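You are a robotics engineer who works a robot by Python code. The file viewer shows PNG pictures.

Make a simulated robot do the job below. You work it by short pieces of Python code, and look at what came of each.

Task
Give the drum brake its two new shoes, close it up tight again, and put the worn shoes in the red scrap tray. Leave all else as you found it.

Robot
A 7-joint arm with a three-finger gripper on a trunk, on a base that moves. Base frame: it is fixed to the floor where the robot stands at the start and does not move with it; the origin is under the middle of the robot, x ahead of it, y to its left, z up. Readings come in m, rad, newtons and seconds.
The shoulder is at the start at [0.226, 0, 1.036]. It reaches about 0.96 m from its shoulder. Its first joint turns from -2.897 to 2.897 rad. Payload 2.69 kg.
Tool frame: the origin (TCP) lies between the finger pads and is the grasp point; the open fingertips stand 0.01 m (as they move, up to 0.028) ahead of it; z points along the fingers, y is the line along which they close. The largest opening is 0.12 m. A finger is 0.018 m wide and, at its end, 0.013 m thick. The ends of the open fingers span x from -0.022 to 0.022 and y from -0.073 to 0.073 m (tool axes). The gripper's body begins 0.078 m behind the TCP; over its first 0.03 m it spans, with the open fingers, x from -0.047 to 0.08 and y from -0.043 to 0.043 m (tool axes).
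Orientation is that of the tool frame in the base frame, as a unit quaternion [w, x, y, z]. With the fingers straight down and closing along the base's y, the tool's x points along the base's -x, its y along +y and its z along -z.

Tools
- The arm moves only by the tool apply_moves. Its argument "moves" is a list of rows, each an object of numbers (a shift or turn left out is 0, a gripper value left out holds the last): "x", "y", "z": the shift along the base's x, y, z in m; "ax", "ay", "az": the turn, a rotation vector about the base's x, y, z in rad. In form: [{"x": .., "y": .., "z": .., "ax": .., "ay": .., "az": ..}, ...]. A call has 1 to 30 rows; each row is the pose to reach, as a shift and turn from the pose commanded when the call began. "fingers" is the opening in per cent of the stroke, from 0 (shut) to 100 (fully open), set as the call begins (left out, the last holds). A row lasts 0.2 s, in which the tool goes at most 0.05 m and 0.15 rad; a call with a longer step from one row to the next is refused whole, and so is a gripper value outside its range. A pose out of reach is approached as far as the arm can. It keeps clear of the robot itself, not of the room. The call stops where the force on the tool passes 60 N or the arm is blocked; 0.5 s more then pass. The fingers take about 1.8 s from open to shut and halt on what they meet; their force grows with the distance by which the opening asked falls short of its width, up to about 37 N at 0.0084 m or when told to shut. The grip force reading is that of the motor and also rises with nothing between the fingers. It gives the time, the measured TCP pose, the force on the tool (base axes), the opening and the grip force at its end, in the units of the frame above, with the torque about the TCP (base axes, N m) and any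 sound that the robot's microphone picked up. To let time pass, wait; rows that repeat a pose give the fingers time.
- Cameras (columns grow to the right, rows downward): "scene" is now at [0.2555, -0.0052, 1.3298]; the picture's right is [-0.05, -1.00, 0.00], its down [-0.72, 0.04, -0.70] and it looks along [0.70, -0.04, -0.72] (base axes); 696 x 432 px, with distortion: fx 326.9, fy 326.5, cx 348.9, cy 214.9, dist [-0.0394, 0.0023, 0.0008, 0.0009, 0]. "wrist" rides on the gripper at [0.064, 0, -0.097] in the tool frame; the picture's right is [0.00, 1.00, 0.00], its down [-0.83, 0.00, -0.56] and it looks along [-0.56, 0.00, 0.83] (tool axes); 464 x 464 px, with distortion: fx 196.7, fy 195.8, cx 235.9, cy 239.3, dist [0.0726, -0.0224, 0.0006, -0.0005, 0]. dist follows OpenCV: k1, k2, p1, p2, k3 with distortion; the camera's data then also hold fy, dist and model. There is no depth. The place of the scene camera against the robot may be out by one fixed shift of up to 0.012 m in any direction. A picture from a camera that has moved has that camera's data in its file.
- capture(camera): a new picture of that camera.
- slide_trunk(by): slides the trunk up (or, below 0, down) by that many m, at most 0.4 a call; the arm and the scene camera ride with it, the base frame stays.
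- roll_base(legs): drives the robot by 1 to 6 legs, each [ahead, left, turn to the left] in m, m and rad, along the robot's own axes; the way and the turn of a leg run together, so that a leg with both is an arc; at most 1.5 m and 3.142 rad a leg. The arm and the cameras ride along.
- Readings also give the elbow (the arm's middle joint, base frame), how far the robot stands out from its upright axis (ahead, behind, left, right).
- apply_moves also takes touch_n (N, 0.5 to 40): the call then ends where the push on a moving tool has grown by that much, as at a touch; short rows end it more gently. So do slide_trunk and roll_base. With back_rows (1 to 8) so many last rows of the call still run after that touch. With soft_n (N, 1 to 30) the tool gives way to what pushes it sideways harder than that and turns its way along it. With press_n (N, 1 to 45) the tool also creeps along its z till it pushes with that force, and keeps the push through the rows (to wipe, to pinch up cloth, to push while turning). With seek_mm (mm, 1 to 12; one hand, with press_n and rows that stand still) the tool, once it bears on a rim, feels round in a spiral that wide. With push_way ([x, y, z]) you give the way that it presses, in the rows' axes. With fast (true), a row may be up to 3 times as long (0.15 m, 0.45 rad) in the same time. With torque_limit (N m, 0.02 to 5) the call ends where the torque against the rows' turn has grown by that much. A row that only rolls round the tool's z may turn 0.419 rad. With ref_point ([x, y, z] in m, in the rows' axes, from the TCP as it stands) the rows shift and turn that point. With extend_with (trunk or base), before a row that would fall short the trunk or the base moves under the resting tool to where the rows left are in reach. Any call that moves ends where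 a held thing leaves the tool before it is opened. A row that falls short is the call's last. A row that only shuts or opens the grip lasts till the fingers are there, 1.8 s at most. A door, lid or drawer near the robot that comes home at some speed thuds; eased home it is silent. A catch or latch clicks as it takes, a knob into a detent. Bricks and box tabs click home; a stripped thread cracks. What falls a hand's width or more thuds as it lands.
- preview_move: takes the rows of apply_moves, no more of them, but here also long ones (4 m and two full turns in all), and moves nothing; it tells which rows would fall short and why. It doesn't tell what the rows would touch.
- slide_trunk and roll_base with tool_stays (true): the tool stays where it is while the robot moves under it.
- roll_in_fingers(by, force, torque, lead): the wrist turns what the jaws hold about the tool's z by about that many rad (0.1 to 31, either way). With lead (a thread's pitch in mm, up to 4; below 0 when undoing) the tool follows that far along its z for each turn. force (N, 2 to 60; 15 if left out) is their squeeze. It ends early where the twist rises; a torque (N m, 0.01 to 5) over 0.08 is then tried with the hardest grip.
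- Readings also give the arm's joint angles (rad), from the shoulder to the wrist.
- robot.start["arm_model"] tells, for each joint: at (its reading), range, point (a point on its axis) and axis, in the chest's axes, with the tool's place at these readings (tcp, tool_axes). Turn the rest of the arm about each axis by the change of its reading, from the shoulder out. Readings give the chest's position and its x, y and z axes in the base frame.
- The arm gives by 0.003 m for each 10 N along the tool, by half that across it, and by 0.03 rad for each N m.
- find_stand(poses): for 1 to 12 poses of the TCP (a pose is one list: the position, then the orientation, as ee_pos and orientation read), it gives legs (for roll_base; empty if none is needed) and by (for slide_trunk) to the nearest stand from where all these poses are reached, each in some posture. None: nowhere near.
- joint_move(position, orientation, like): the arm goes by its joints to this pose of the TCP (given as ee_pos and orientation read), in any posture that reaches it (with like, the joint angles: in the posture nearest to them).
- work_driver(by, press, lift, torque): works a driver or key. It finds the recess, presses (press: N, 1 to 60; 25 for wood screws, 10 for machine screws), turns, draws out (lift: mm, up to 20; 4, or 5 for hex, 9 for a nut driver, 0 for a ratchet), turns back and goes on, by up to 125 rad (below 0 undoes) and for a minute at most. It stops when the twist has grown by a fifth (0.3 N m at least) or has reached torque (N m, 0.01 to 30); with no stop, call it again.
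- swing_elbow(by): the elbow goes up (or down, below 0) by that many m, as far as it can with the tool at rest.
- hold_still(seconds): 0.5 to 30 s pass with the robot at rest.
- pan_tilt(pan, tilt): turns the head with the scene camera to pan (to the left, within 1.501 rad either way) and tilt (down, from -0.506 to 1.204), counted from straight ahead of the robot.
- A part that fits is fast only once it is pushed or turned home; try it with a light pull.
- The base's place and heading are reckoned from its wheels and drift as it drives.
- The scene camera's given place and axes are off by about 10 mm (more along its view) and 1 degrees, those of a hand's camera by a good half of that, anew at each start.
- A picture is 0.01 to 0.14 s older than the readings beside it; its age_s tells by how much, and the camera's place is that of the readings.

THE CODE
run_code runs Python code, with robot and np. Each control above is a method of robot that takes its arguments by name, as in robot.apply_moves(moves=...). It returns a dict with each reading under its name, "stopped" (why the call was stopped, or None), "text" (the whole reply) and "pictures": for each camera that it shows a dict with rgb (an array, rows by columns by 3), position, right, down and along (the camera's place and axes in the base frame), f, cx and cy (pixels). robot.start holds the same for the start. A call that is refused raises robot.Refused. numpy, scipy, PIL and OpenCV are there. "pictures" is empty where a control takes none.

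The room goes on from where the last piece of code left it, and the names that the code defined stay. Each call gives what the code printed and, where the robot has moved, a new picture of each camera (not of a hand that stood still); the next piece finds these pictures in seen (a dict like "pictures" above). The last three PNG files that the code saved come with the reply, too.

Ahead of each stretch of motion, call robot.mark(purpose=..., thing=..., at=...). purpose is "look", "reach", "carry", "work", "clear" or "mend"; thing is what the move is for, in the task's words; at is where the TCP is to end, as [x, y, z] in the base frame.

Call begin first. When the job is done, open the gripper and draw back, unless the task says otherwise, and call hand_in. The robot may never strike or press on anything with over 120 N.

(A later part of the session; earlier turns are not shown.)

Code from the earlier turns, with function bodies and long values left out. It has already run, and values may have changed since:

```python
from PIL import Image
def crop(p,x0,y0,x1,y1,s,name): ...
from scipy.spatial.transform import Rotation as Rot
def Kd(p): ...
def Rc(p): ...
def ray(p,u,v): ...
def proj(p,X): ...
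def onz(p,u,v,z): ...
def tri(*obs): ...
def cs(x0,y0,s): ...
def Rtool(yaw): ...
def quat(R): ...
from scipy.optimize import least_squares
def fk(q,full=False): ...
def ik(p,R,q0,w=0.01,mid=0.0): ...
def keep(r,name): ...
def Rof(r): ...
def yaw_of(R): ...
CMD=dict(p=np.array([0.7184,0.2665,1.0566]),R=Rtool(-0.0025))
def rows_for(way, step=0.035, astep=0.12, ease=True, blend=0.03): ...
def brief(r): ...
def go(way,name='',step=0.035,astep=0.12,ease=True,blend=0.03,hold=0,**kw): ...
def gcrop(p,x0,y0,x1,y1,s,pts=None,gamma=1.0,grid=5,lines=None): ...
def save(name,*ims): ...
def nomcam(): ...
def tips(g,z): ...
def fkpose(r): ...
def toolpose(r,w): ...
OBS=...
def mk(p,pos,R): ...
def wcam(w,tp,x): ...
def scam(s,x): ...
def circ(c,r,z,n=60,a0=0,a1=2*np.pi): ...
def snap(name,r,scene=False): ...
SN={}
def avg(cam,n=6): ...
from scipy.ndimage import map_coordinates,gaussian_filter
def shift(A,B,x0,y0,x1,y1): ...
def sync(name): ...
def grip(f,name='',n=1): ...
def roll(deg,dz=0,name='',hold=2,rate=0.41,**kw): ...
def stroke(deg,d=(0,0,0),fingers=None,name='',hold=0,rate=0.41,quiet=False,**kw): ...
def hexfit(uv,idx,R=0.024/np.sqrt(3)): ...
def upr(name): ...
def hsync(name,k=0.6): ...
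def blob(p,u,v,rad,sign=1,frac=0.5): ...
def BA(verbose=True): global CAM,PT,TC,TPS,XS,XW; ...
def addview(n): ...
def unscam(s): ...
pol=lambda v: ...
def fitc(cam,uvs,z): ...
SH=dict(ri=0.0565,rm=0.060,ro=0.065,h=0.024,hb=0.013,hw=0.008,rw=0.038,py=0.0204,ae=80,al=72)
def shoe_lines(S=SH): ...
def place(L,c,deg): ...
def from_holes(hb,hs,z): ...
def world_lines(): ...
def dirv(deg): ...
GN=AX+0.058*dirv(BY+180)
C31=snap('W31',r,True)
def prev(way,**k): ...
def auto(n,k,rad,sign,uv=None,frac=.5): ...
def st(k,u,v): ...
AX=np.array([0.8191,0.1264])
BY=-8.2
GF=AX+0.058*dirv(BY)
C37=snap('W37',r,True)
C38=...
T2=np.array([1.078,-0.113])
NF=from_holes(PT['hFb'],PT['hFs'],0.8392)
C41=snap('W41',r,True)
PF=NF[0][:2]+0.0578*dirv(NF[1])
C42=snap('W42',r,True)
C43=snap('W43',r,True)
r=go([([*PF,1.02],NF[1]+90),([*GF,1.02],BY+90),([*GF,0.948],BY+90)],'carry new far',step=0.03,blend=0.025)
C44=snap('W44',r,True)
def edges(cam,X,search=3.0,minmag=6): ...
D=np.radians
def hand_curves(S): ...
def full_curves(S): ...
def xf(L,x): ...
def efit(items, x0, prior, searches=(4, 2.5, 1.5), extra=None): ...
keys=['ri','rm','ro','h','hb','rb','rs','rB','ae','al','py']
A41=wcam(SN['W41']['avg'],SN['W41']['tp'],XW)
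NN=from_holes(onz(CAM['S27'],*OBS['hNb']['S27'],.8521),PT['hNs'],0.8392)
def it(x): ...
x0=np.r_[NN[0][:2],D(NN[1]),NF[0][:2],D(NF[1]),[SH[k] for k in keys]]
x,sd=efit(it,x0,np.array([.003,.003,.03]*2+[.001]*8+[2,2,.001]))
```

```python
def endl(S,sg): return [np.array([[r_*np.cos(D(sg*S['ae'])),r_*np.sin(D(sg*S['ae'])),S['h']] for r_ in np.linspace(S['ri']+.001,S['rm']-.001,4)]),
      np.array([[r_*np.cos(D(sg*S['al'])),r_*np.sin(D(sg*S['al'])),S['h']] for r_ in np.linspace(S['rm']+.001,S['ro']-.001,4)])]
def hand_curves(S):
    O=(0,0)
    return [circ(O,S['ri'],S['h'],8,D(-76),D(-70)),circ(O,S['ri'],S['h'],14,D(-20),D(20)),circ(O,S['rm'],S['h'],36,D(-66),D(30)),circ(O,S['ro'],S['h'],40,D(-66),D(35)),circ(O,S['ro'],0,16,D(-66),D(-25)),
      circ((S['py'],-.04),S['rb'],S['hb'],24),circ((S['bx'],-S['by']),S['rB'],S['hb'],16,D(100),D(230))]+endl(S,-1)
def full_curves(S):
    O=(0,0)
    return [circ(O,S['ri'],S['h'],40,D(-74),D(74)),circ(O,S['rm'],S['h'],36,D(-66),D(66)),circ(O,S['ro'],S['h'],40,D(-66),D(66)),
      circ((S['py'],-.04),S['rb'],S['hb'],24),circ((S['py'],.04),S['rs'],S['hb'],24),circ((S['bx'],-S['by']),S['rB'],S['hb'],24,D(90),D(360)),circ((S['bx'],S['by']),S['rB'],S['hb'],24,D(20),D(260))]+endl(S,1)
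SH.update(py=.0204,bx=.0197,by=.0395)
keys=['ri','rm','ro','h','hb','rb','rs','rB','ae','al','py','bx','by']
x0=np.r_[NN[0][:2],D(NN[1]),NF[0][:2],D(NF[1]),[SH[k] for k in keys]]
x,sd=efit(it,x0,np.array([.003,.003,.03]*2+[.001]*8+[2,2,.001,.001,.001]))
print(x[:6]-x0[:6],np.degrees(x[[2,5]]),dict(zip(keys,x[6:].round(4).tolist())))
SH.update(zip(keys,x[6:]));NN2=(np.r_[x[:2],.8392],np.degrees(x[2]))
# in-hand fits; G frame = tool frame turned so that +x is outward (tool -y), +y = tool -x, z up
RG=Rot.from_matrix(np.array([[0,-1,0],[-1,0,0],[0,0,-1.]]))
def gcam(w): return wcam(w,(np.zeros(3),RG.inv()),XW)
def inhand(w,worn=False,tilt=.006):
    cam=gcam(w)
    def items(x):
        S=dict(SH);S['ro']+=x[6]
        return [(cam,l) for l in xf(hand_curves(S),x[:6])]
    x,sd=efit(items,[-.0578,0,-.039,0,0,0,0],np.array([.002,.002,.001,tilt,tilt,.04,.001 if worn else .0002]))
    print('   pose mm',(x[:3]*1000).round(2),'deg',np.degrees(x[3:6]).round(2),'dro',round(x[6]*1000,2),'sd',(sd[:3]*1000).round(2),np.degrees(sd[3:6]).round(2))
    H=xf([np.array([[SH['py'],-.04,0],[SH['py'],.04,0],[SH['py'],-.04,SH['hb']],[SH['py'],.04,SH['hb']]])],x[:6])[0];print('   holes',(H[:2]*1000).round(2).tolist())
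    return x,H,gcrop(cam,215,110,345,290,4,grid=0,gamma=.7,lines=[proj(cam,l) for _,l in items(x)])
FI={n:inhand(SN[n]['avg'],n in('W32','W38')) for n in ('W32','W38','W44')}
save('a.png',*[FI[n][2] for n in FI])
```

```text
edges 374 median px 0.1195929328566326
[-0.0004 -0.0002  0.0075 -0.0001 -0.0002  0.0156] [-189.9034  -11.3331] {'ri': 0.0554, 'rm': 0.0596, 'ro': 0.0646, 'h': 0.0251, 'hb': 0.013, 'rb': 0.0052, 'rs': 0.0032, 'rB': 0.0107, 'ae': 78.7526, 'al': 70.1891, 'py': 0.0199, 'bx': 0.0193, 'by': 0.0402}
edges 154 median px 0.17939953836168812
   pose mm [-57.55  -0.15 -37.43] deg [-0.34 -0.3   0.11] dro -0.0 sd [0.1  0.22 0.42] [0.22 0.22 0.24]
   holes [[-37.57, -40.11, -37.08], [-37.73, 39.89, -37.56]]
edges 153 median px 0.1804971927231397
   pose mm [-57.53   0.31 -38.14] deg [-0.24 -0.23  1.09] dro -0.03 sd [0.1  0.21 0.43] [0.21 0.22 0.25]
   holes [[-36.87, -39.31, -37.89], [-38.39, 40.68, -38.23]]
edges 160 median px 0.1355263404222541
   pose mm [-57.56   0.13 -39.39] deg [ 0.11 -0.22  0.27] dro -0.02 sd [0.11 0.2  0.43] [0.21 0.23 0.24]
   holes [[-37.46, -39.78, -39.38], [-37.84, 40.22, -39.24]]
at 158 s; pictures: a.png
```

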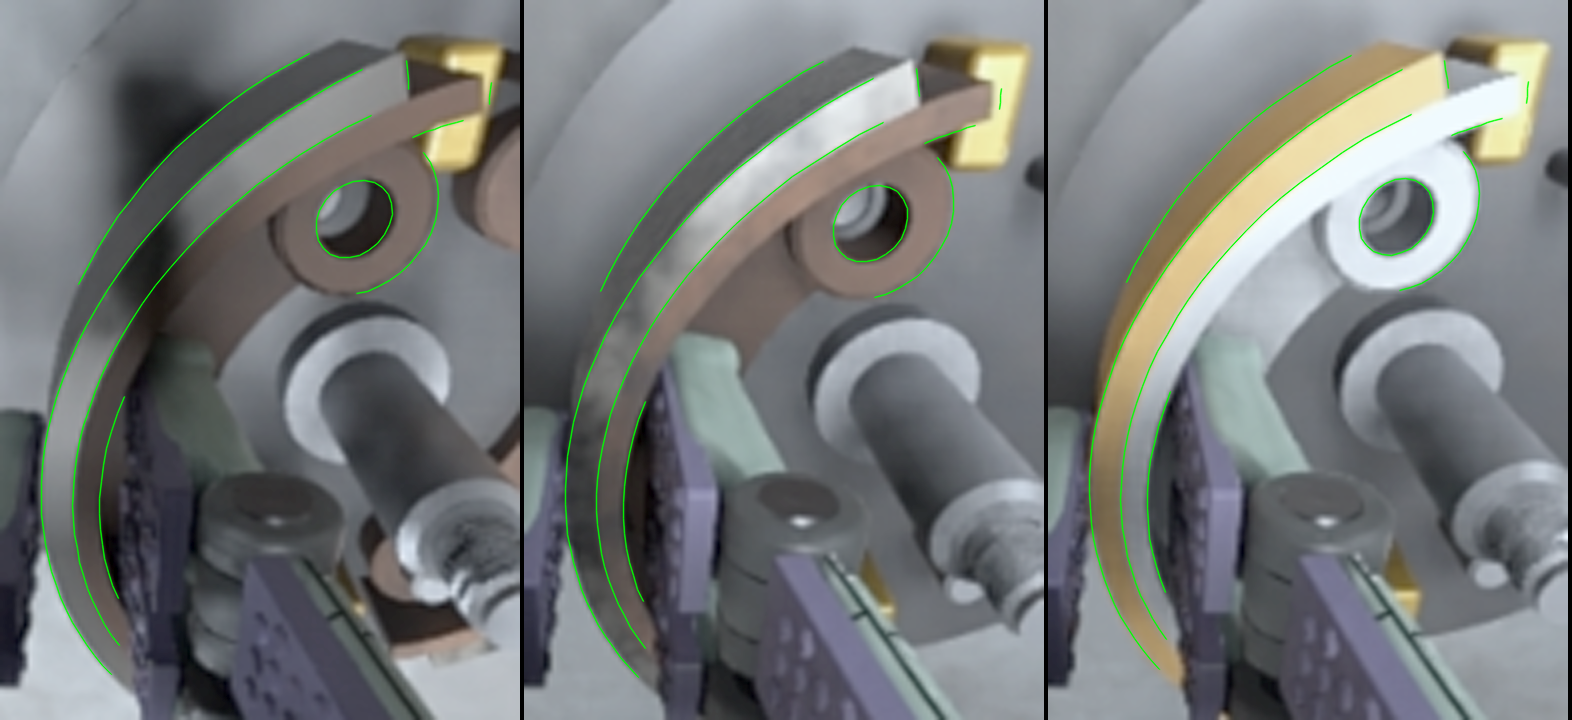

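```python
def scene_fix(s,use=('pNb','pNs'),rads=dict(pNb=4.5,pNs=3,pFb=4.5,pFs=3)):
    cam=dict(CAM['S27']);cam['rgb']=s['rgb']
    d=shift(CAM['S27'],cam,182,272,275,294)[:2];print(' scene shift',d)
    cam['cx']+=d[0];cam['cy']+=d[1];return cam
PL=dict(rc=.015,zc=.880,rp=.083,zp=.874,rsp=.009,zsp=.936)
def plate_curves(Q,a):
    return [circ(AX,Q['rc'],Q['zc'],30,D(a-190),D(a+30)),circ(AX,Q['rp'],Q['zp'],50,D(a-215),D(a-95)),circ(AX,Q['rsp'],Q['zsp'],20,D(a-130),D(a+10)),circ(AX,.005,.9536,12,D(a-110),D(a-10)),
            circ(AX+Rot.from_euler('z',a,degrees=True).apply([-.0204,-.04,0])[:2],.0019,.896,16)]
def tpx(tp,x): return (tp[0]+x[:3],Rot.from_rotvec(x[3:6])*tp[1])
pk=list(PL)
def it2(x):
    Q=dict(zip(pk,x));return [(CAM[k],l) for k,a_ in (('W31',BY+180),('W32',BY+180),('W35',BY),('W29',BY+180)) for l in plate_curves(Q,a_)[:3]]
x,sd=efit(it2,[PL[k] for k in pk],np.full(6,.002));PL.update(zip(pk,x));print(PL,sd)
def locate(n,a):
    s=SN[n];w=s.get('avg',s['w']);fp,fR=fkpose(s['r']);tp=((2*s['tp'][0]+fp)/3,Rot.concatenate([s['tp'][1],s['tp'][1],fR]).mean())
    items=lambda x:[(wcam(w,tpx(tp,x),XW),l) for l in plate_curves(PL,a)]
    x,sd=efit(items,np.zeros(6),np.array([.0007]*3+[.0015]*3),searches=(3,2,1.5))
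    t=tpx(tp,x);s['loc']=t;print(n,'loc',t[0],'yaw %.2f'%np.degrees(yaw_of(t[1])),'zax',t[1].as_matrix()[:,2],'corr',(x*1000).round(1),'sd',(sd*1000).round(2))
    c_=items(x)[0][0];return gcrop(c_,270,80,430,290,3,grid=0,gamma=.7,lines=[proj(c_,l) for _,l in items(x)])
save('a.png',locate('W32',BY+180),locate('W38',BY),locate('W44',BY))
def holes_world(n): p,R=SN[n]['loc'];return (R*RG).apply(FI[n][1])+p
for n,ks in (('W32','N'),('W38','F'),('W44','F')):
    H=holes_world(n);print(n,'hole-pin mm',((H[0]-PT['p'+ks+'b'])*1000).round(2),((H[1]-PT['p'+ks+'s'])*1000).round(2))
    sc=scene_fix(SN[n].get('savg',SN[n]['s']))
    for h,k,rad in ((H[2],'b',4.3),(H[3],'s',3.3)):
        if ks=='N' and k=='b': continue
        q=blob(sc,*proj(sc,h)[0],rad,-1);print('   scene',k,np.array(q),((onz(sc,*q[:2],h[2])-PT['p'+ks+k])*1000).round(2))
```

```text
edges 364 median px 0.13316733059591684
{'rc': np.float64(0.016008294313910834), 'zc': np.float64(0.8839219252087657), 'rp': np.float64(0.08174180590262185), 'zp': np.float64(0.8743096680091654), 'rsp': np.float64(0.009501567280218911), 'zsp': np.float64(0.9335309771598531)} [0.     0.0001 0.0001 0.0001 0.0001 0.0001]
edges 122 median px 0.12044435585435757
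W32 loc [0.7629 0.135  0.9399] yaw -97.58 zax [-0.0045 -0.0029 -1.    ] corr [-0.1 -0.2 -0.9  0.7  0.7  1.1] sd [0.11 0.17 0.2  1.32 0.96 1.73]
edges 126 median px 0.10142966866350903
W38 loc [0.8767 0.1168 0.9401] yaw 82.01 zax [ 0.0017  0.0026 -1.    ] corr [ 0.2 -0.4  0.3  0.8  1.3  1.5] sd [0.11 0.18 0.19 1.24 0.94 2.  ]
edges 128 median px 0.10178144684835758
W44 loc [0.8781 0.1165 0.9452] yaw 81.78 zax [ 0.0031  0.001  -1.    ] corr [ 0.1  0.4 -0.1  1.   0.8  0.5] sd [0.11 0.16 0.2  1.25 0.92 1.46]
W32 hole-pin mm [0.6  0.78 6.58] [1.78 0.7  6.  ]
 scene shift [-2.4037  0.7394]
   scene s [243.19 243.05   2.59] [ 2.73 -1.57 19.02]
W38 hole-pin mm [ 1.38 -0.84  6.32] [-0.6  -0.5   5.87]
 scene shift [-1.5042  0.3276]
   scene b [252.23 224.44   5.  ] [ 1.53 -3.03 19.34]
   scene s [206.04 221.77   2.87] [ 0.91 -2.37 18.89]
W44 hole-pin mm [ 2.08 -1.4   9.93] [ 1.56 -1.26  9.85]
 scene shift [-1.5371  0.4733]
   scene b [252.43 222.77   4.92] [ 2.26 -4.07 22.95]
   scene s [206.28 219.29   3.05] [ 3.2  -3.52 22.87]
at 158 s; pictures: a.png
```

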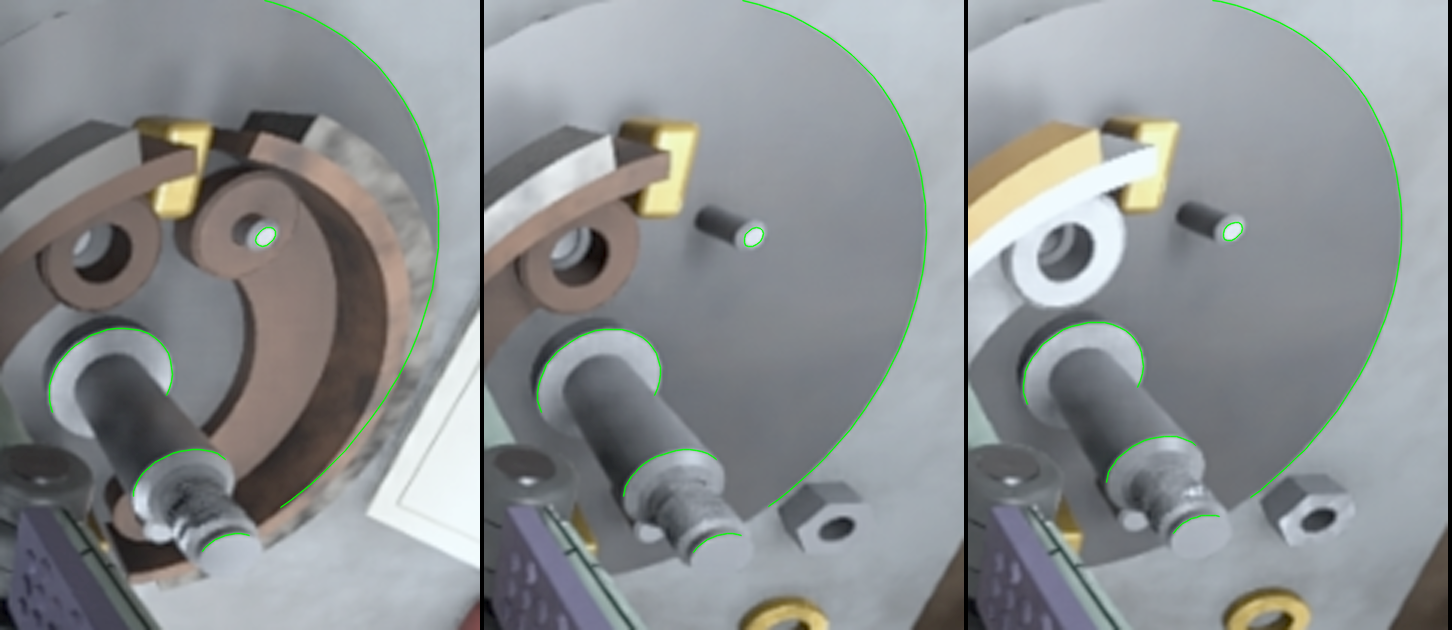

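```python
def scene_fix(s,use=('pNb','pNs'),rads=dict(pNb=4.5,pNs=3,pFb=4.5,pFs=3)):
    cam=dict(CAM['S27']);cam['rgb']=s['rgb']
    ds=[np.array(blob(cam,*OBS[k]['S27'],rads[k])[:2])-proj(cam,PT[k])[0] for k in use];d=np.mean(ds,0);print(' scene shift',np.round(ds,2).tolist())
    cam['cx']+=d[0];cam['cy']+=d[1];return cam
locate('W31',BY+180);locate('W37',BY);FI['W31']=FI['W32'];FI['W37']=FI['W38']
def report(n,ks,scene=True):
    H=holes_world(n);print(n,'hole-pin mm',((H[0]-PT['p'+ks+'b'])*1000).round(2),((H[1]-PT['p'+ks+'s'])*1000).round(2))
    if not scene: return
    sc=scene_fix(SN[n].get('savg',SN[n]['s']),('pNb','pNs') if ks=='F' else ('pFb',))
    for h,k,rad in ((H[2],'b',4.3),(H[3],'s',3.3)):
        if ks=='N' and k=='b': continue
        q=blob(sc,*proj(sc,h)[0],rad,-1);print('   scene',k,np.array(q),((onz(sc,*q[:2],h[2])-PT['p'+ks+k])*1000).round(2))
report('W31','N',0);report('W37','F',0);report('W32','N');report('W38','F');report('W44','F')
```

```text
edges 109 median px 0.10823085485070379
W31 loc [0.7619 0.1342 0.9128] yaw -97.50 zax [-0.0029 -0.0032 -1.    ] corr [-0.2  0.5  0.3 -0.1  0.2  2.4] sd [0.09 0.18 0.12 1.3  0.82 2.25]
edges 127 median px 0.11572980255850614
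W37 loc [0.8767 0.1174 0.9134] yaw 82.06 zax [ 0.0006  0.0025 -1.    ] corr [ 0.9 -0.8  0.3  1.2  1.6  1.9] sd [0.09 0.18 0.13 1.2  0.73 2.16]
W31 hole-pin mm [ -0.43  -0.02 -20.43] [  0.85  -0.11 -21.  ]
W37 hole-pin mm [  1.4   -0.36 -20.34] [ -0.63  -0.02 -20.82]
W32 hole-pin mm [0.6  0.78 6.58] [1.78 0.7  6.  ]
 scene shift [[-0.03, 0.0]]
   scene s [243.19 243.05   2.58] [ 1.43  1.97 19.02]
W38 hole-pin mm [ 1.38 -0.84  6.32] [-0.6  -0.5   5.87]
 scene shift [[0.4, 0.16], [0.07, 0.16]]
   scene b [252.23 224.45   4.98] [ 1.3  -0.17 19.34]
   scene s [206.05 221.77   2.88] [ 0.69  0.5  18.89]
W44 hole-pin mm [ 2.08 -1.4   9.93] [ 1.56 -1.26  9.85]
 scene shift [[0.29, 0.32], [0.08, 0.31]]
   scene b [252.43 222.76   4.9 ] [ 2.09 -1.24 22.95]
   scene s [206.27 219.3    3.05] [ 2.98 -0.65 22.87]
at 158 s; pictures: none, as the robot has not moved
```

```python
ims=[]
for n,k in (('W31','pNb'),('W37','pFb'),('W38','pFb'),('W44','pFb')):
    cam=wcam(SN[n]['avg'],SN[n]['loc'],XW);H=holes_world(n)
    if n in('W31','W37'):
        q=blob(cam,*proj(cam,PT[k])[0],11,1,.7);print(n,q,proj(cam,PT[k]),(onz(cam,*q[:2],.896)-PT[k])*1000)
    ims.append(gcrop(cam,286,148,320,182,10,gamma=.6,grid=0,lines=[proj(cam,circ(PT[k],r_,.896)) for r_ in (.0037,)]+[proj(cam,circ(H[2],.0052,H[2][2]))]))
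    ims.append(gcrop(cam,286,148,320,182,10,gamma=.6,grid=0))
Image.fromarray(np.vstack([np.hstack(ims[0::2]),np.hstack(ims[1::2])])).save('a.png')
```

```text
W31 (np.float64(307.23), np.float64(167.74), np.float64(14.36)) [[307.5372 167.6807]] [-0.1793  0.0131  0.073 ]
W37 (np.float64(306.89), np.float64(169.3), np.float64(14.4)) [[307.3044 169.2408]] [ 0.2978 -0.0813  0.2674]
at 158 s; pictures: a.png
```

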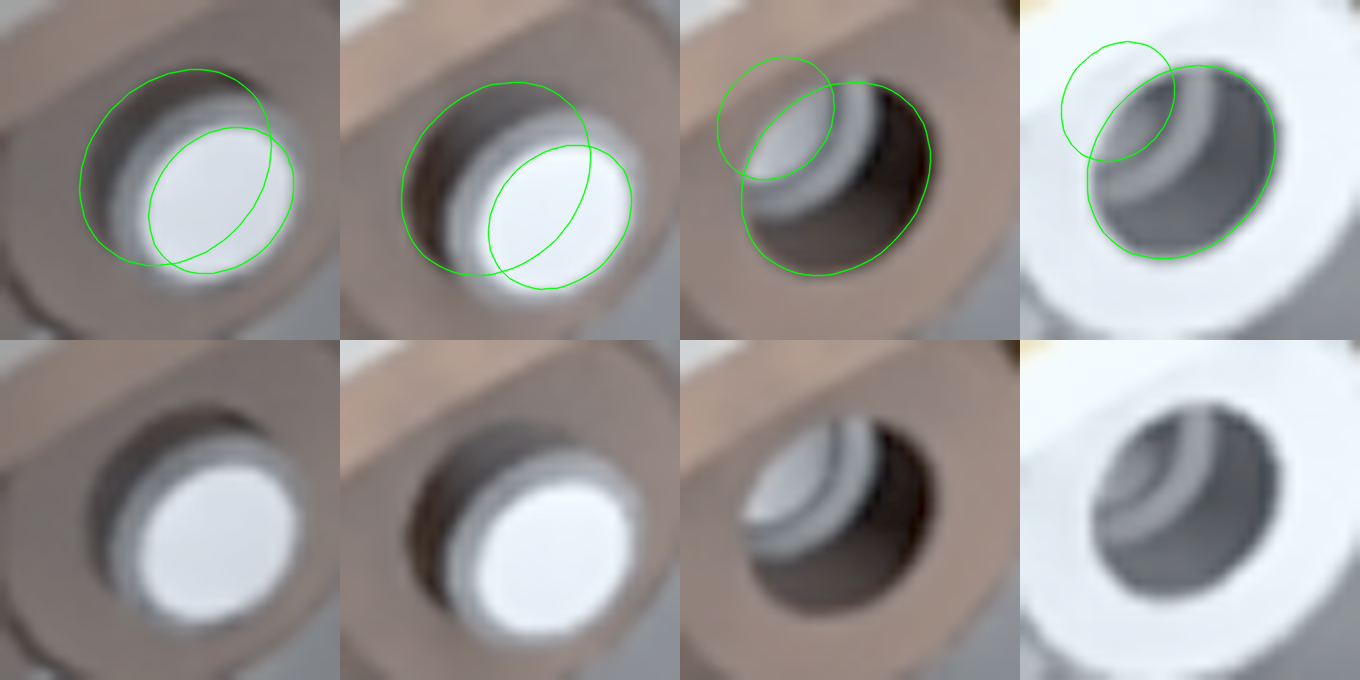

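```python
CMD['p']=SN['W44']['loc'][0].copy()
tgt=CMD['p'][:2]+[-0.00155,0.0014];yw=np.degrees(yaw_of(CMD['R']))+0.36
robot.mark(purpose='carry',thing='far new shoe',at=[*tgt,0.9148])
r=go([([*tgt,0.940],yw),([*tgt,0.910],yw)],'insert far',step=0.0025,touch_n=4,ease=False,blend=0)
C45=snap('W45',r,True);SN['W45']['avg']=avg('wrist');SN['W45']['savg']=avg('scene')
im=locate('W45',BY);FI['W45']=inhand(SN['W45']['avg']);report('W45','F',0)
save('a.png',gcrop(C37,215,105,400,260,4,gamma=.6,grid=10),gcrop(C45,215,105,400,260,4,gamma=.9,grid=10))
save('b.png',gcrop(SN['W45']['savg'],175,190,285,280,10,gamma=.7))
```

```text
t 161.1 pos [0.8755, 0.1192, 0.9144] yaw 81.97 zax [-0.003 -0.003 -1.   ] F [1.5, 0.7, 3.2] M [-0.12, -0.04, 0.01] gap 0.014 gf 36.9 q [-1.311, 1.747, 1.415, 1.845, -1.785, -1.67, -1.99] trunk [-0.616, -0.003] stopped None
   >> joints allow a turn about the tool's z of: [4.887, -1.047]
   meas-cmd [-1.0418  1.2519  4.4   ]
W45 ee [0.8755 0.1192 0.9144] cam [0.8764 0.1188 0.9145] fk [0.8763 0.1184 0.9144] cmd [0.8765 0.1179 0.91  ]
edges 128 median px 0.1044482759727095
W45 loc [0.8763 0.118  0.9147] yaw 82.02 zax [-0.0024 -0.0014 -1.    ] corr [ 0.2 -0.8  0.3  0.7  0.4  1.8] sd [0.09 0.16 0.13 1.08 0.69 2.01]
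edges 154 median px 0.11897080130226893
   pose mm [-57.37   0.44 -40.16] deg [ 0.34 -0.61  0.21] dro 0.04 sd [0.11 0.22 0.44] [0.23 0.25 0.24]
   holes [[-37.32, -39.49, -40.19], [-37.62, 40.51, -39.72]]
W45 hole-pin mm [  0.42   0.09 -21.05] [ -0.36   0.27 -21.06]
at 161 s; pictures: scene, wrist, a.png, b.png
```

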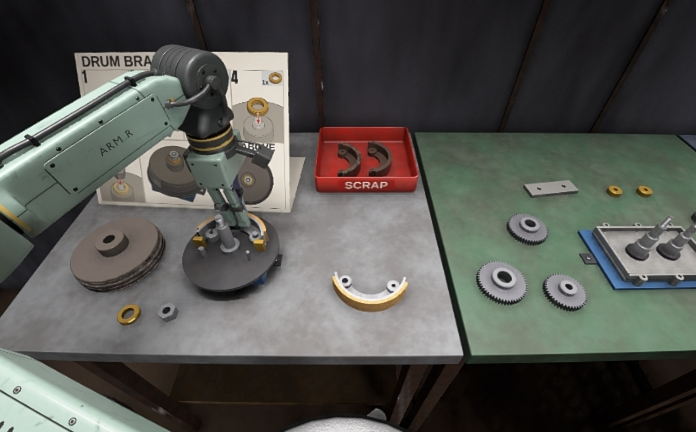

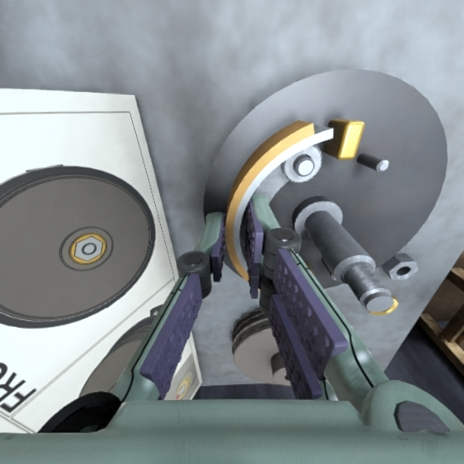

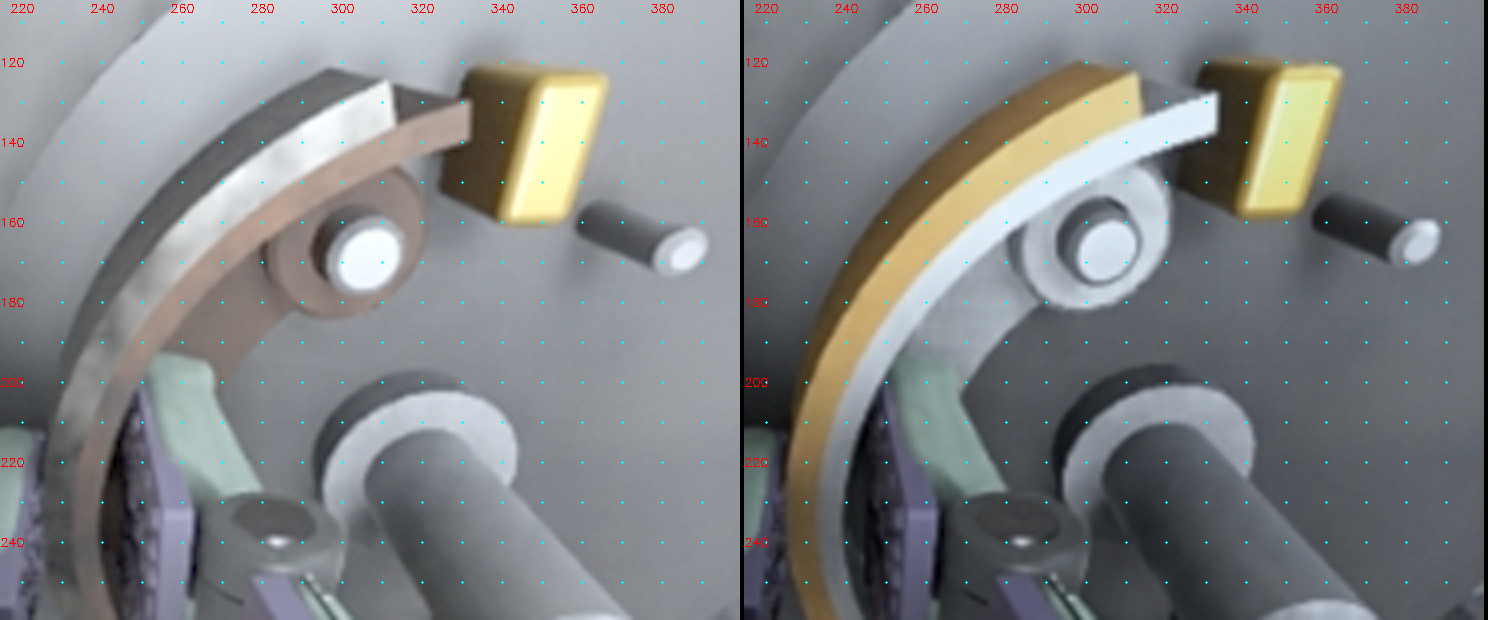

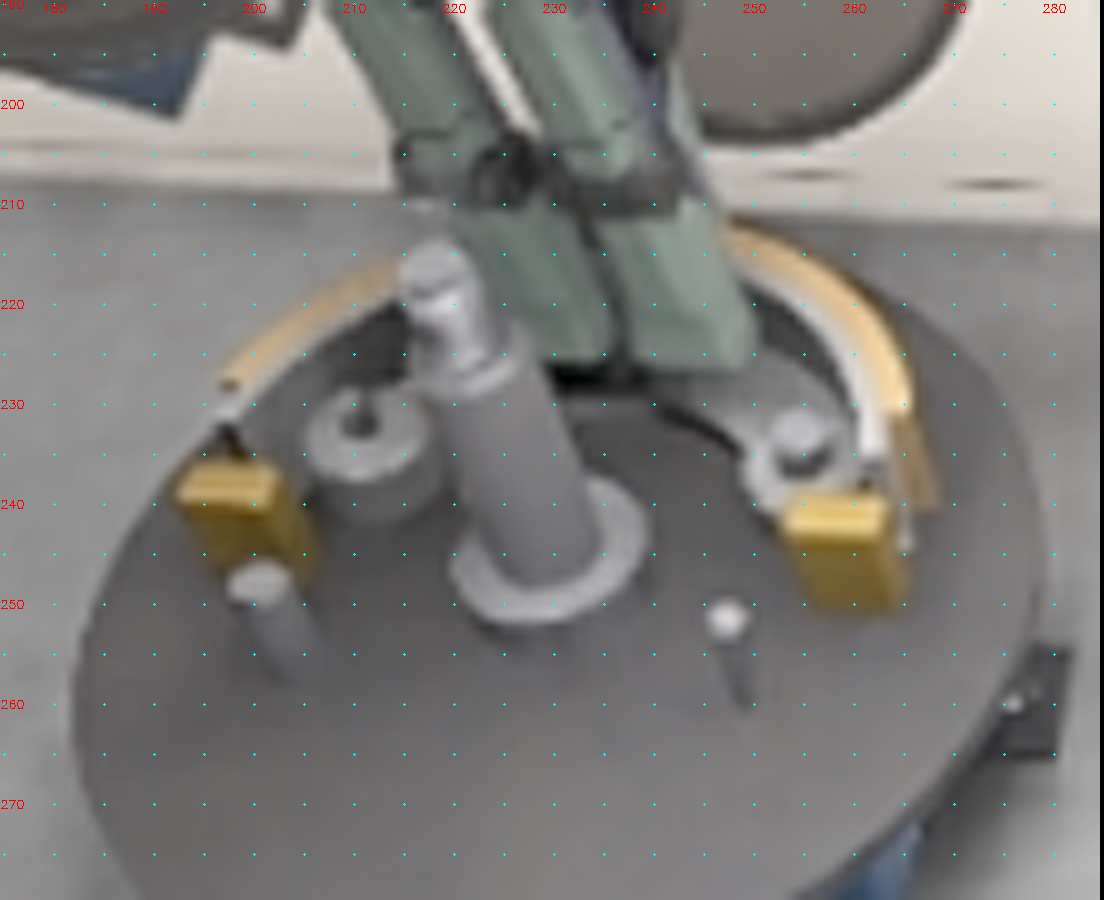

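```python
import inspect
def rows_for(way,step=0.035,astep=0.12,ease=True,blend=0.03):
    Ps=[CMD['p']]+[np.array(w[0],float) for w in way];Rs=[CMD['R']]+[w[1] for w in way]
    vs=[np.zeros(3)]
    for R in Rs[1:]:
        v=(R*CMD['R'].inv()).as_rotvec();nv=np.linalg.norm(v)
        if nv>2 and v@vs[-1]<0: v=v*(1-2*np.pi/nv)
        vs.append(v)
    X=[np.r_[p-CMD['p'],v] for p,v in zip(Ps,vs)]
    path=[X[0]]
    for i in range(1,len(X)):
        if i<len(X)-1 and blend>0:
            l0=np.linalg.norm((X[i]-X[i-1])[:3]);l1=np.linalg.norm((X[i+1]-X[i])[:3])
            A=X[i]+(X[i-1]-X[i])*min(.5,blend/max(l0,1e-6));B=X[i]+(X[i+1]-X[i])*min(.5,blend/max(l1,1e-6))
            for t in np.linspace(0,1,12): path.append((1-t)**2*A+2*t*(1-t)*X[i]+t*t*B)
        else: path.append(X[i])
    path=np.array(path);d=np.diff(path,axis=0)
    cost=np.maximum(np.linalg.norm(d[:,:3],axis=1)/step,np.linalg.norm(d[:,3:],axis=1)/astep)+1e-9
    s=np.r_[0,np.cumsum(cost)];n=max(1,int(np.ceil(s[-1]-1e-6)))
    wts=np.ones(n)
    if ease and n>=2: wts=np.r_[0.5,np.ones(n-1),0.5]
    tt=np.cumsum(wts)/wts.sum()*s[-1]
    out=np.stack([np.interp(tt,s,path[:,k]) for k in range(6)],1)
    return [dict(zip(['x','y','z','ax','ay','az'],map(float,o))) for o in out]
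robot.mark(purpose='work',thing='far new shoe',at=[*tgt,0.914])
r=go([(CMD['p']+[0,0,-.0025],CMD['R'])],'press far',hold=2)
C46=snap('W46',r)
robot.mark(purpose='clear',thing='far new shoe',at=[*tgt,1.0])
r=grip(21,'release new far');C47=snap('W47',r);hsync('W47',.5)
NN=from_holes(onz(CAM['S27'],*OBS['hNb']['S27'],.8521),PT['hNs'],0.8392);print(NN,NN2)
yN=-100.1;PN=NN2[0][:2]+0.0576*dirv(yN-90);print(PN)
robot.mark(purpose='reach',thing='near new shoe',at=[*PN,0.878])
y0=np.degrees(yaw_of(CMD['R']))
way=[([*CMD['p'][:2],0.985],y0),([0.85,0.0,0.99],10),([*PN,0.95],yN+8),([*PN,0.908],yN)]
if prev(way,astep=.147,step=.04):
    r=go(way,'to new near',astep=.147,step=.04)
    C48=snap('W48',r,True);SN['W48']['avg']=avg('wrist')
    save('a.png',gcrop(C48,195,100,420,290,5,gamma=1.3,grid=10,lines=[proj(C48,l) for l in place(hand_curves(SH),*NN2)]))
```

```text
t 161.8 pos [0.8755, 0.1192, 0.9144] yaw 81.97 zax [-0.003 -0.003 -1.   ] F [0.5, 0.9, 9.6] M [-0.04, 0.05, 0.04] gap 0.014 gf 36.9 q [-1.311, 1.745, 1.415, 1.843, -1.785, -1.67, -1.99] trunk [-0.616, -0.003] stopped None
   >> mean force: [-0.38, 0.29, 9.06]
   >> joints allow a turn about the tool's z of: [4.887, -1.047]
   meas-cmd [-1.0418  1.2519  6.9   ]
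W46 ee [0.8755 0.1192 0.9144] cam [0.8764 0.1189 0.9144] fk [0.8758 0.117  0.9153] cmd [0.8765 0.1179 0.9075]
t 163.8 pos [0.8763, 0.1181, 0.9186] yaw 81.97 zax [-0.003 -0.003 -1.   ] F [-0.1, 0.5, -0.5] M [0.02, -0.02, 0.02] gap 0.0253 gf 0.0 q [-1.309, 1.751, 1.407, 1.838, -1.791, -1.679, -1.988] trunk [-0.616, -0.003] stopped None
   >> mean force: [0.02, -0.19, -0.09]
   >> joints allow a turn about the tool's z of: [4.887, -1.047]
W47 ee [0.8763 0.1181 0.9186] cam [0.8781 0.1176 0.919 ] fk [0.8752 0.1184 0.9203] cmd [0.8765 0.1179 0.9075]
(array([ 0.7703, -0.1097,  0.8392]), np.float64(-190.33107070241883)) (array([ 0.7703, -0.1099,  0.8392]), np.float64(-189.90339793425483))
[ 0.7136 -0.0998]
24 every row is in reach
t 169.8 pos [0.712, -0.1013, 0.9003] yaw -100.23 zax [-0.002  0.006 -1.   ] F [0.1, 0.4, 0.0] M [-0.02, 0.01, 0.01] gap 0.0253 gf 0.0 q [-1.082, 1.656, 1.258, 2.473, -1.873, -1.696, 0.321] trunk [-0.616, -0.003] stopped None
   >> joints allow a turn about the tool's z of: [2.618, -2.967]
   meas-cmd [-1.5916 -1.4766 -7.7   ]
W48 ee [ 0.712  -0.1013  0.9003] cam [ 0.7124 -0.0983  0.8986] fk [ 0.7113 -0.1005  0.8997] cmd [ 0.7136 -0.0998  0.908 ]
at 170 s; pictures: scene, wrist, a.png
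```

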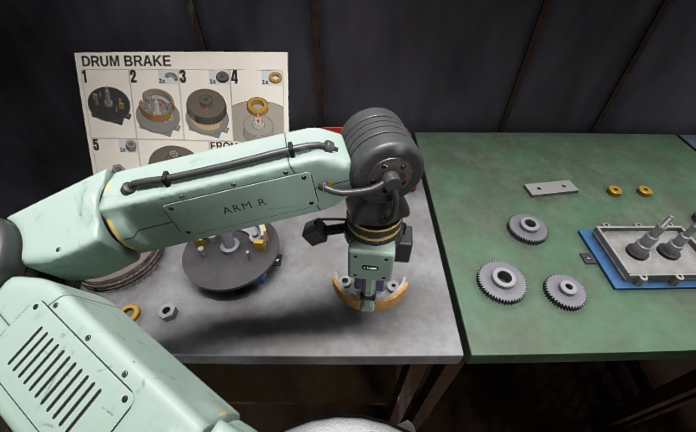

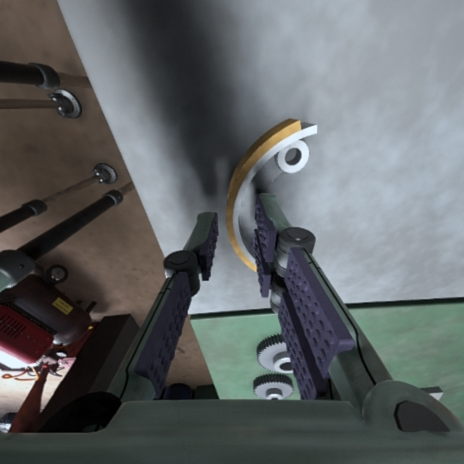

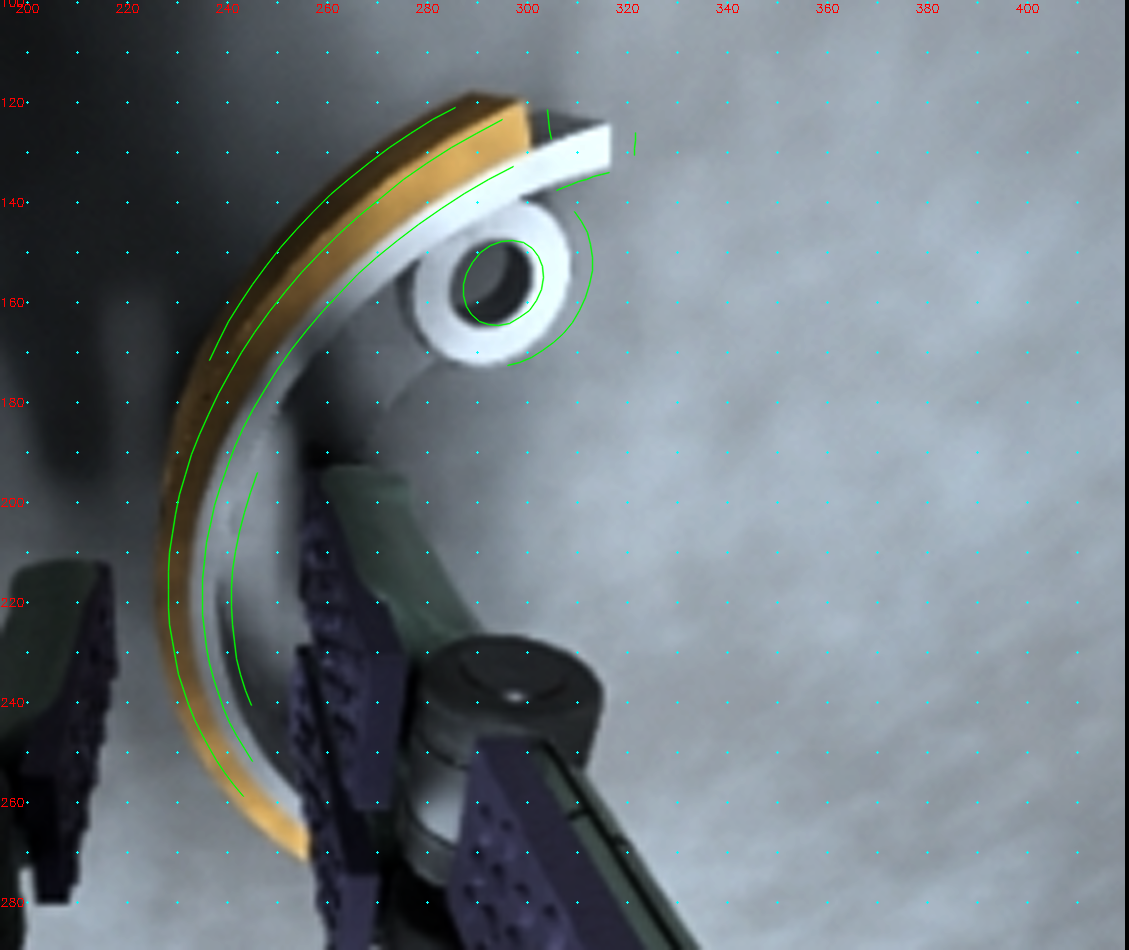

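```python
SH['ae']=77.8
cam=gcam(SN['W48']['avg'])
items=lambda x:[(cam,l) for l in xf(hand_curves(SH),x)]
x,sd=efit(items,[-.0578,0,-.0604,0,0,0],np.array([.002,.002,.001,.006,.006,.02]));print(x[:3]*1000,np.degrees(x[3:]))
hsync('W48',.5)
cw=(CMD['R']*RG).apply(x[:3])+CMD['p'];print('centre',cw,NN2)
PN=cw[:2]+0.0576*dirv(yN-90)
assert np.linalg.norm(PN-CMD['p'][:2])<.003
r=go([([*PN,0.895],yN),([*PN,0.878],yN)],'at new near',step=0.005,touch_n=4,ease=False)
C49=snap('W49',r,True)
assert not r['stopped']
r=grip(0,'grip new near',2)
C50=snap('W50',r,True)
robot.mark(purpose='carry',thing='near new shoe',at=[*GN,0.914])
GN=AX-0.0576*dirv(BY)
r=go([([*PN,0.965],yN),([GN[0]-.02,0.07,0.975],BY-90),([*(GN+[-.004,0]),0.975],BY-90),([*GN,0.947],BY-90)],'carry new near',step=0.03,blend=0.025) if False else None
```

```text
edges 158 median px 0.1873605794572863
[-56.9623   0.0679 -60.256 ] [ 0.328  -0.4202  0.2284]
centre [ 0.7679 -0.11    0.8392] (array([ 0.7703, -0.1099,  0.8392]), np.float64(-189.90339793425483))
t 171.3 pos [0.7137, -0.0981, 0.8763] yaw -100.23 zax [-0.002 -0.007 -1.   ] F [-0.2, 0.0, 1.4] M [-0.02, -0.02, 0.01] gap 0.0253 gf 0.0 q [-1.094, 1.621, 1.319, 2.492, -1.805, -1.676, 0.328] trunk [-0.616, -0.003] stopped None
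   >> joints allow a turn about the tool's z of: [2.618, -3.491]
   meas-cmd [ 2.4946  1.7788 -1.7   ]
W49 ee [ 0.7137 -0.0981  0.8763] cam [ 0.7139 -0.0982  0.8774] fk [ 0.7117 -0.0993  0.8782] cmd [ 0.7112 -0.0999  0.878 ]
t 172.2 pos [0.7137, -0.0982, 0.8761] yaw -100.23 zax [-0.002 -0.007 -1.   ] F [-0.6, -0.5, 0.4] M [0.0, 0.0, 0.01] gap 0.0138 gf 37.0 q [-1.094, 1.621, 1.321, 2.492, -1.805, -1.676, 0.328] trunk [-0.616, -0.003] stopped None
   >> mean force: [0.08, 0.01, -0.19]
   >> joints allow a turn about the tool's z of: [2.618, -3.491]
W50 ee [ 0.7137 -0.0982  0.8761] cam [ 0.7139 -0.0982  0.8773] fk [ 0.7115 -0.0992  0.8776] cmd [ 0.7112 -0.0999  0.878 ]
at 172 s; pictures: scene, wrist
```

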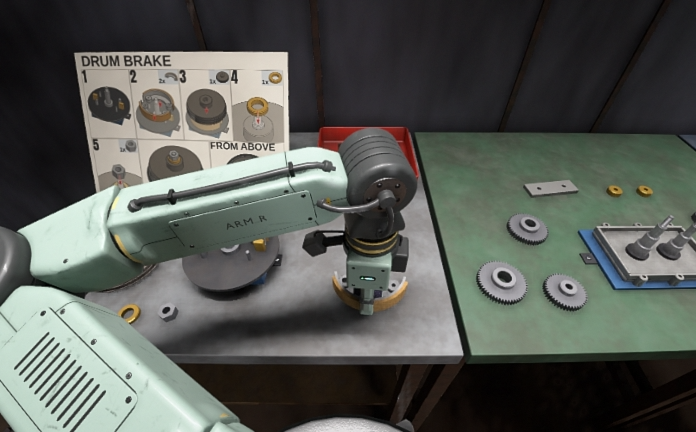

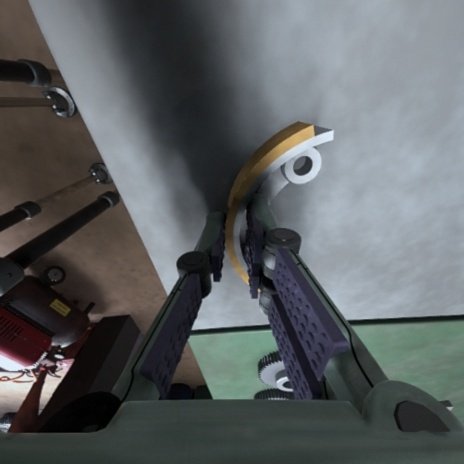

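```python
hsync('W50',.35)
r=go([([*CMD['p'][:2],0.96],yN),([0.745,0.03,1.018],yN+1),([*GN,1.018],BY-90),([*GN,0.945],BY-90)],'carry new near',step=0.03,blend=0.025)
C51=snap('W51',r,True);SN['W51']['avg']=avg('wrist');SN['W51']['savg']=avg('scene')
im=locate('W51',BY+180)
for n in ('W32','W38','W44','W45','W51'): FI[n]=inhand(SN[n]['avg'],n in('W32','W38'))
FI['W31']=FI['W32'];FI['W37']=FI['W38']
report('W31','N',0);report('W37','F',0);report('W45','F',0);report('W32','N');report('W51','N')
save('a.png',im,FI['W51'][2])
save('b.png',gcrop(SN['W51']['savg'],175,205,285,295,10,gamma=.9))
```

```text
t 175.6 pos [0.7622, 0.1357, 0.9452] yaw -98.44 zax [-0.003  0.    -1.   ] F [-0.8, 0.4, -1.2] M [0.0, -0.01, 0.02] gap 0.0138 gf 37.0 q [-1.621, 1.758, 1.265, 2.143, -1.895, -1.723, 1.138] trunk [-0.616, -0.003] stopped None
   >> joints allow a turn about the tool's z of: [1.92, -1.396]
   meas-cmd [0.1111 1.0846 0.2   ]
W51 ee [0.7622 0.1357 0.9452] cam [0.7626 0.1341 0.9435] fk [0.7601 0.135  0.9456] cmd [0.7621 0.1346 0.945 ]
edges 115 median px 0.10974925799101999
W51 loc [0.7621 0.1351 0.9444] yaw -98.34 zax [-0.002   0.0005 -1.    ] corr [ 0.4  0.2 -0.3 -1.1 -0.8  0.1] sd [0.11 0.17 0.22 1.49 1.02 1.38]
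edges 156 median px 0.176230753325142
   pose mm [-57.53  -0.16 -37.45] deg [-0.38 -0.34  0.  ] dro -0.01 sd [0.11 0.23 0.45] [0.23 0.24 0.27]
   holes [[-37.62, -40.16, -37.06], [-37.63, 39.84, -37.6]]
edges 156 median px 0.14974514997834254
   pose mm [-57.52   0.32 -38.16] deg [-0.24 -0.24  1.04] dro -0.03 sd [0.1  0.22 0.43] [0.21 0.22 0.25]
   holes [[-36.89, -39.31, -37.91], [-38.34, 40.68, -38.25]]
edges 162 median px 0.11201089781995208
   pose mm [-57.54   0.14 -39.46] deg [ 0.09 -0.25  0.22] dro -0.01 sd [0.11 0.2  0.43] [0.21 0.24 0.24]
   holes [[-37.48, -39.79, -39.43], [-37.78, 40.21, -39.31]]
edges 158 median px 0.11537579588370803
   pose mm [-57.5    0.12 -39.35] deg [ 0.1  -0.3   0.28] dro 0.02 sd [0.12 0.21 0.46] [0.21 0.25 0.25]
   holes [[-37.4, -39.78, -39.32], [-37.8, 40.21, -39.18]]
edges 159 median px 0.13860383229877798
   pose mm [-57.37   0.32 -37.94] deg [-0.3  -0.57  0.54] dro -0.04 sd [0.12 0.23 0.48] [0.23 0.27 0.28]
   holes [[-37.09, -39.49, -37.54], [-37.84, 40.5, -37.96]]
W31 hole-pin mm [ -0.37   0.03 -20.41] [  0.75  -0.05 -21.03]
W37 hole-pin mm [  1.38  -0.36 -20.36] [ -0.58  -0.03 -20.84]
W45 hole-pin mm [  0.29  -0.19 -20.18] [ -0.57   0.   -20.52]
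W32 hole-pin mm [0.66 0.82 6.6 ] [1.68 0.76 5.96]
 scene shift [[-0.03, 0.0]]
   scene s [243.19 243.04   2.61] [ 1.48  1.99 18.98]
W51 hole-pin mm [-0.3  -0.14 10.91] [ 0.41 -0.16 10.1 ]
 scene shift [[-0.81, 1.93]]
   scene s [243.25 241.77   2.79] [ 4.52  0.2  23.11]
at 176 s; pictures: scene, wrist, a.png, b.png
```

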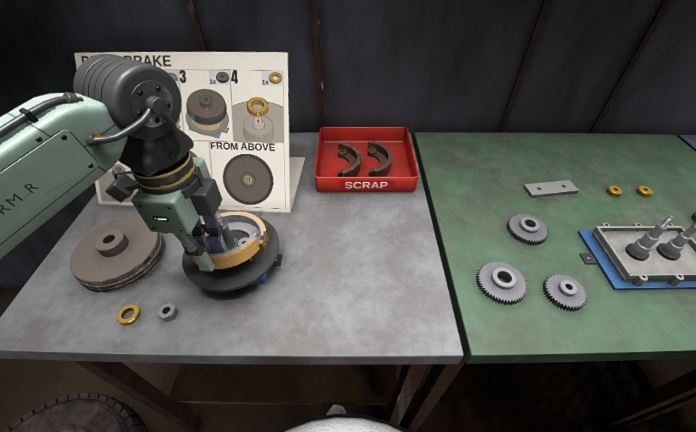

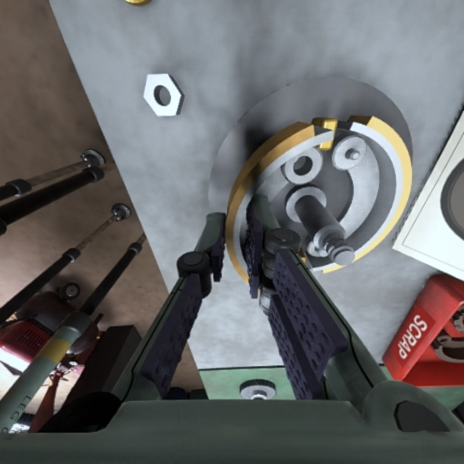

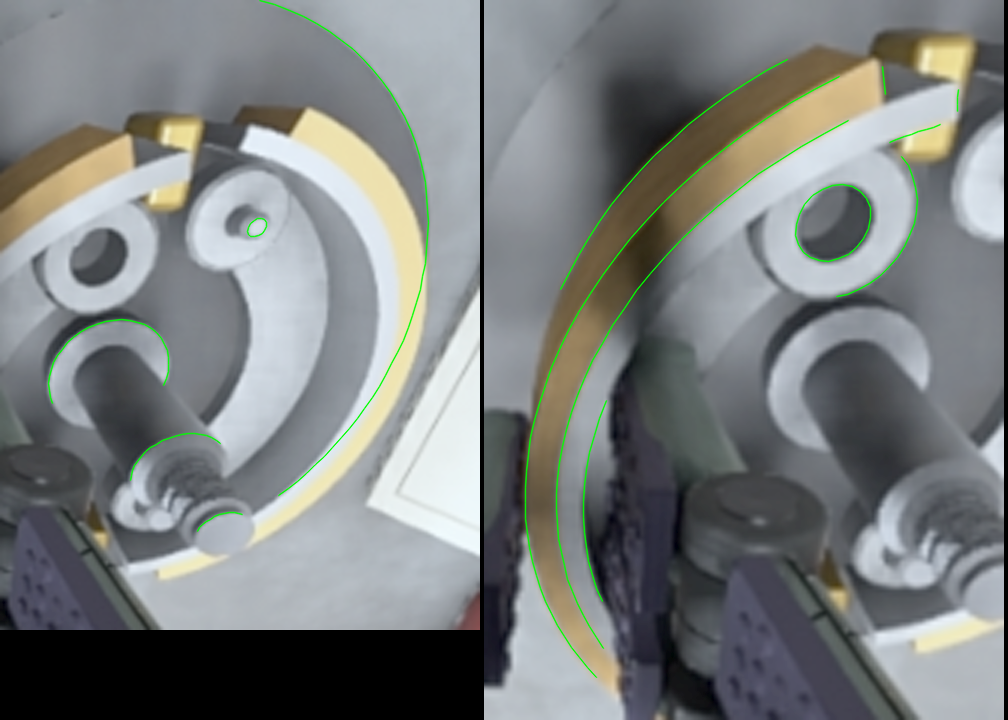

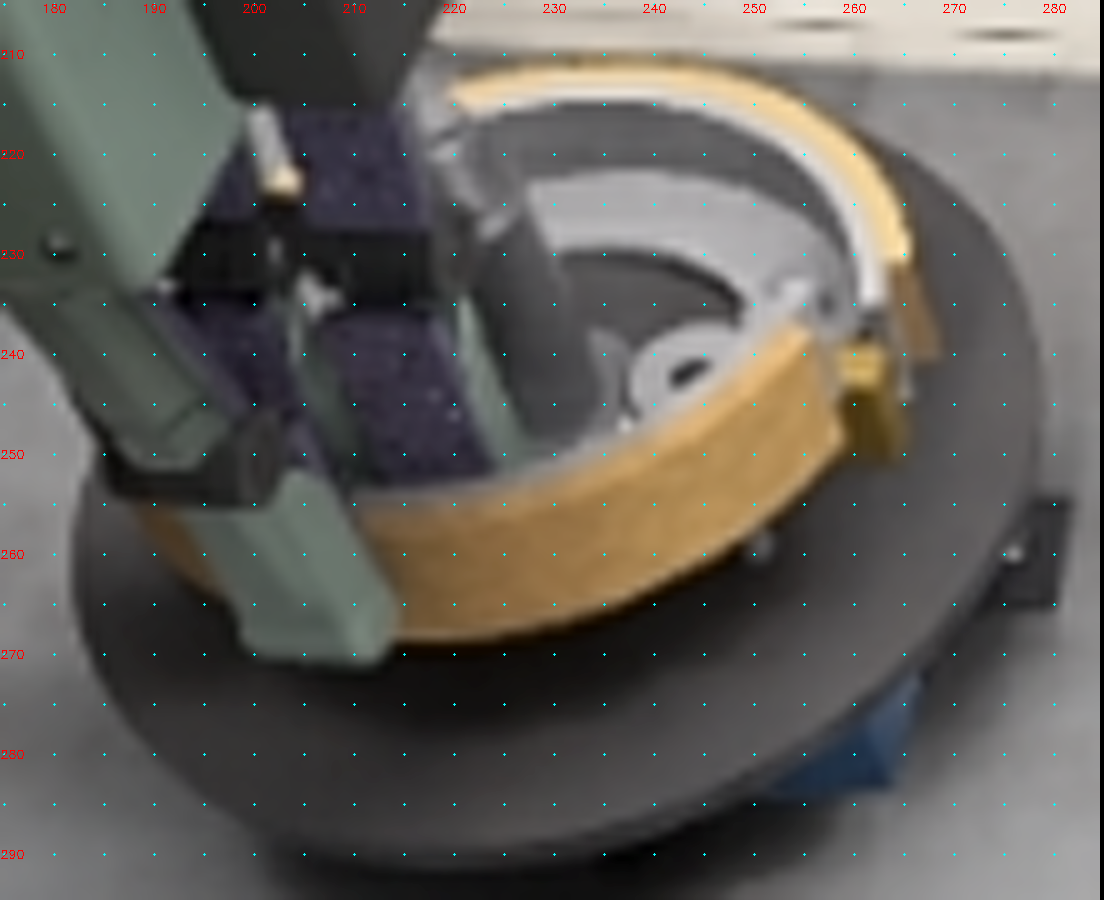

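```python
CMD['p']=SN['W51']['loc'][0].copy();tgt=CMD['p'][:2].copy()
r=go([([*tgt,0.9085],CMD['R'])],'insert near',step=0.0025,touch_n=4,ease=False,blend=0)
C52=snap('W52',r,True);SN['W52']['avg']=avg('wrist');SN['W52']['savg']=avg('scene')
im=locate('W52',BY+180);FI['W52']=inhand(SN['W52']['avg']);report('W52','N',0)
save('a.png',gcrop(C31,215,105,400,260,4,gamma=.6,grid=10),gcrop(C52,215,105,400,260,4,gamma=.9,grid=10))
save('b.png',gcrop(SN['W52']['savg'],175,205,285,295,10,gamma=.9))
```

```text
t 177.5 pos [0.7614, 0.1334, 0.935] yaw -98.44 zax [-0.003  0.    -1.   ] F [0.3, 0.2, -1.6] M [-0.02, 0.0, 0.0] gap 0.0138 gf 36.7 q [-1.618, 1.742, 1.281, 2.155, -1.874, -1.716, 1.131] trunk [-0.616, -0.002] stopped stopped in row 7: the force on the tool changed by as much as was asked; the commanded pose now lies on the row's line, as far along as the tool got
   >> joints allow a turn about the tool's z of: [1.92, -1.571]
   >> stopped in row 7: the force on the tool changed by as much as was asked; the commanded pose now lies on the row's line, as far along as the tool got
   meas-cmd [0. 0. 0.]
W52 ee [0.7614 0.1334 0.935 ] cam [0.7622 0.1326 0.9347] fk [0.7605 0.1334 0.9362] cmd [0.7614 0.1334 0.935 ]
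edges 116 median px 0.13193943492947605
W52 loc [0.7621 0.1333 0.9349] yaw -98.37 zax [-0.0028  0.0035 -1.    ] corr [ 0.7  0.2 -0.5  1.2  0.2 -0.2] sd [0.11 0.15 0.19 1.55 0.91 1.39]
edges 161 median px 0.12788394234854233
   pose mm [-57.45   0.42 -37.96] deg [-0.28 -0.28  0.54] dro 0.0 sd [0.11 0.22 0.45] [0.22 0.24 0.26]
   holes [[-37.17, -39.39, -37.67], [-37.92, 40.6, -38.06]]
W52 hole-pin mm [-0.19 -1.91  1.26] [ 0.48 -1.92  0.24]
at 178 s; pictures: scene, wrist, a.png, b.png
```

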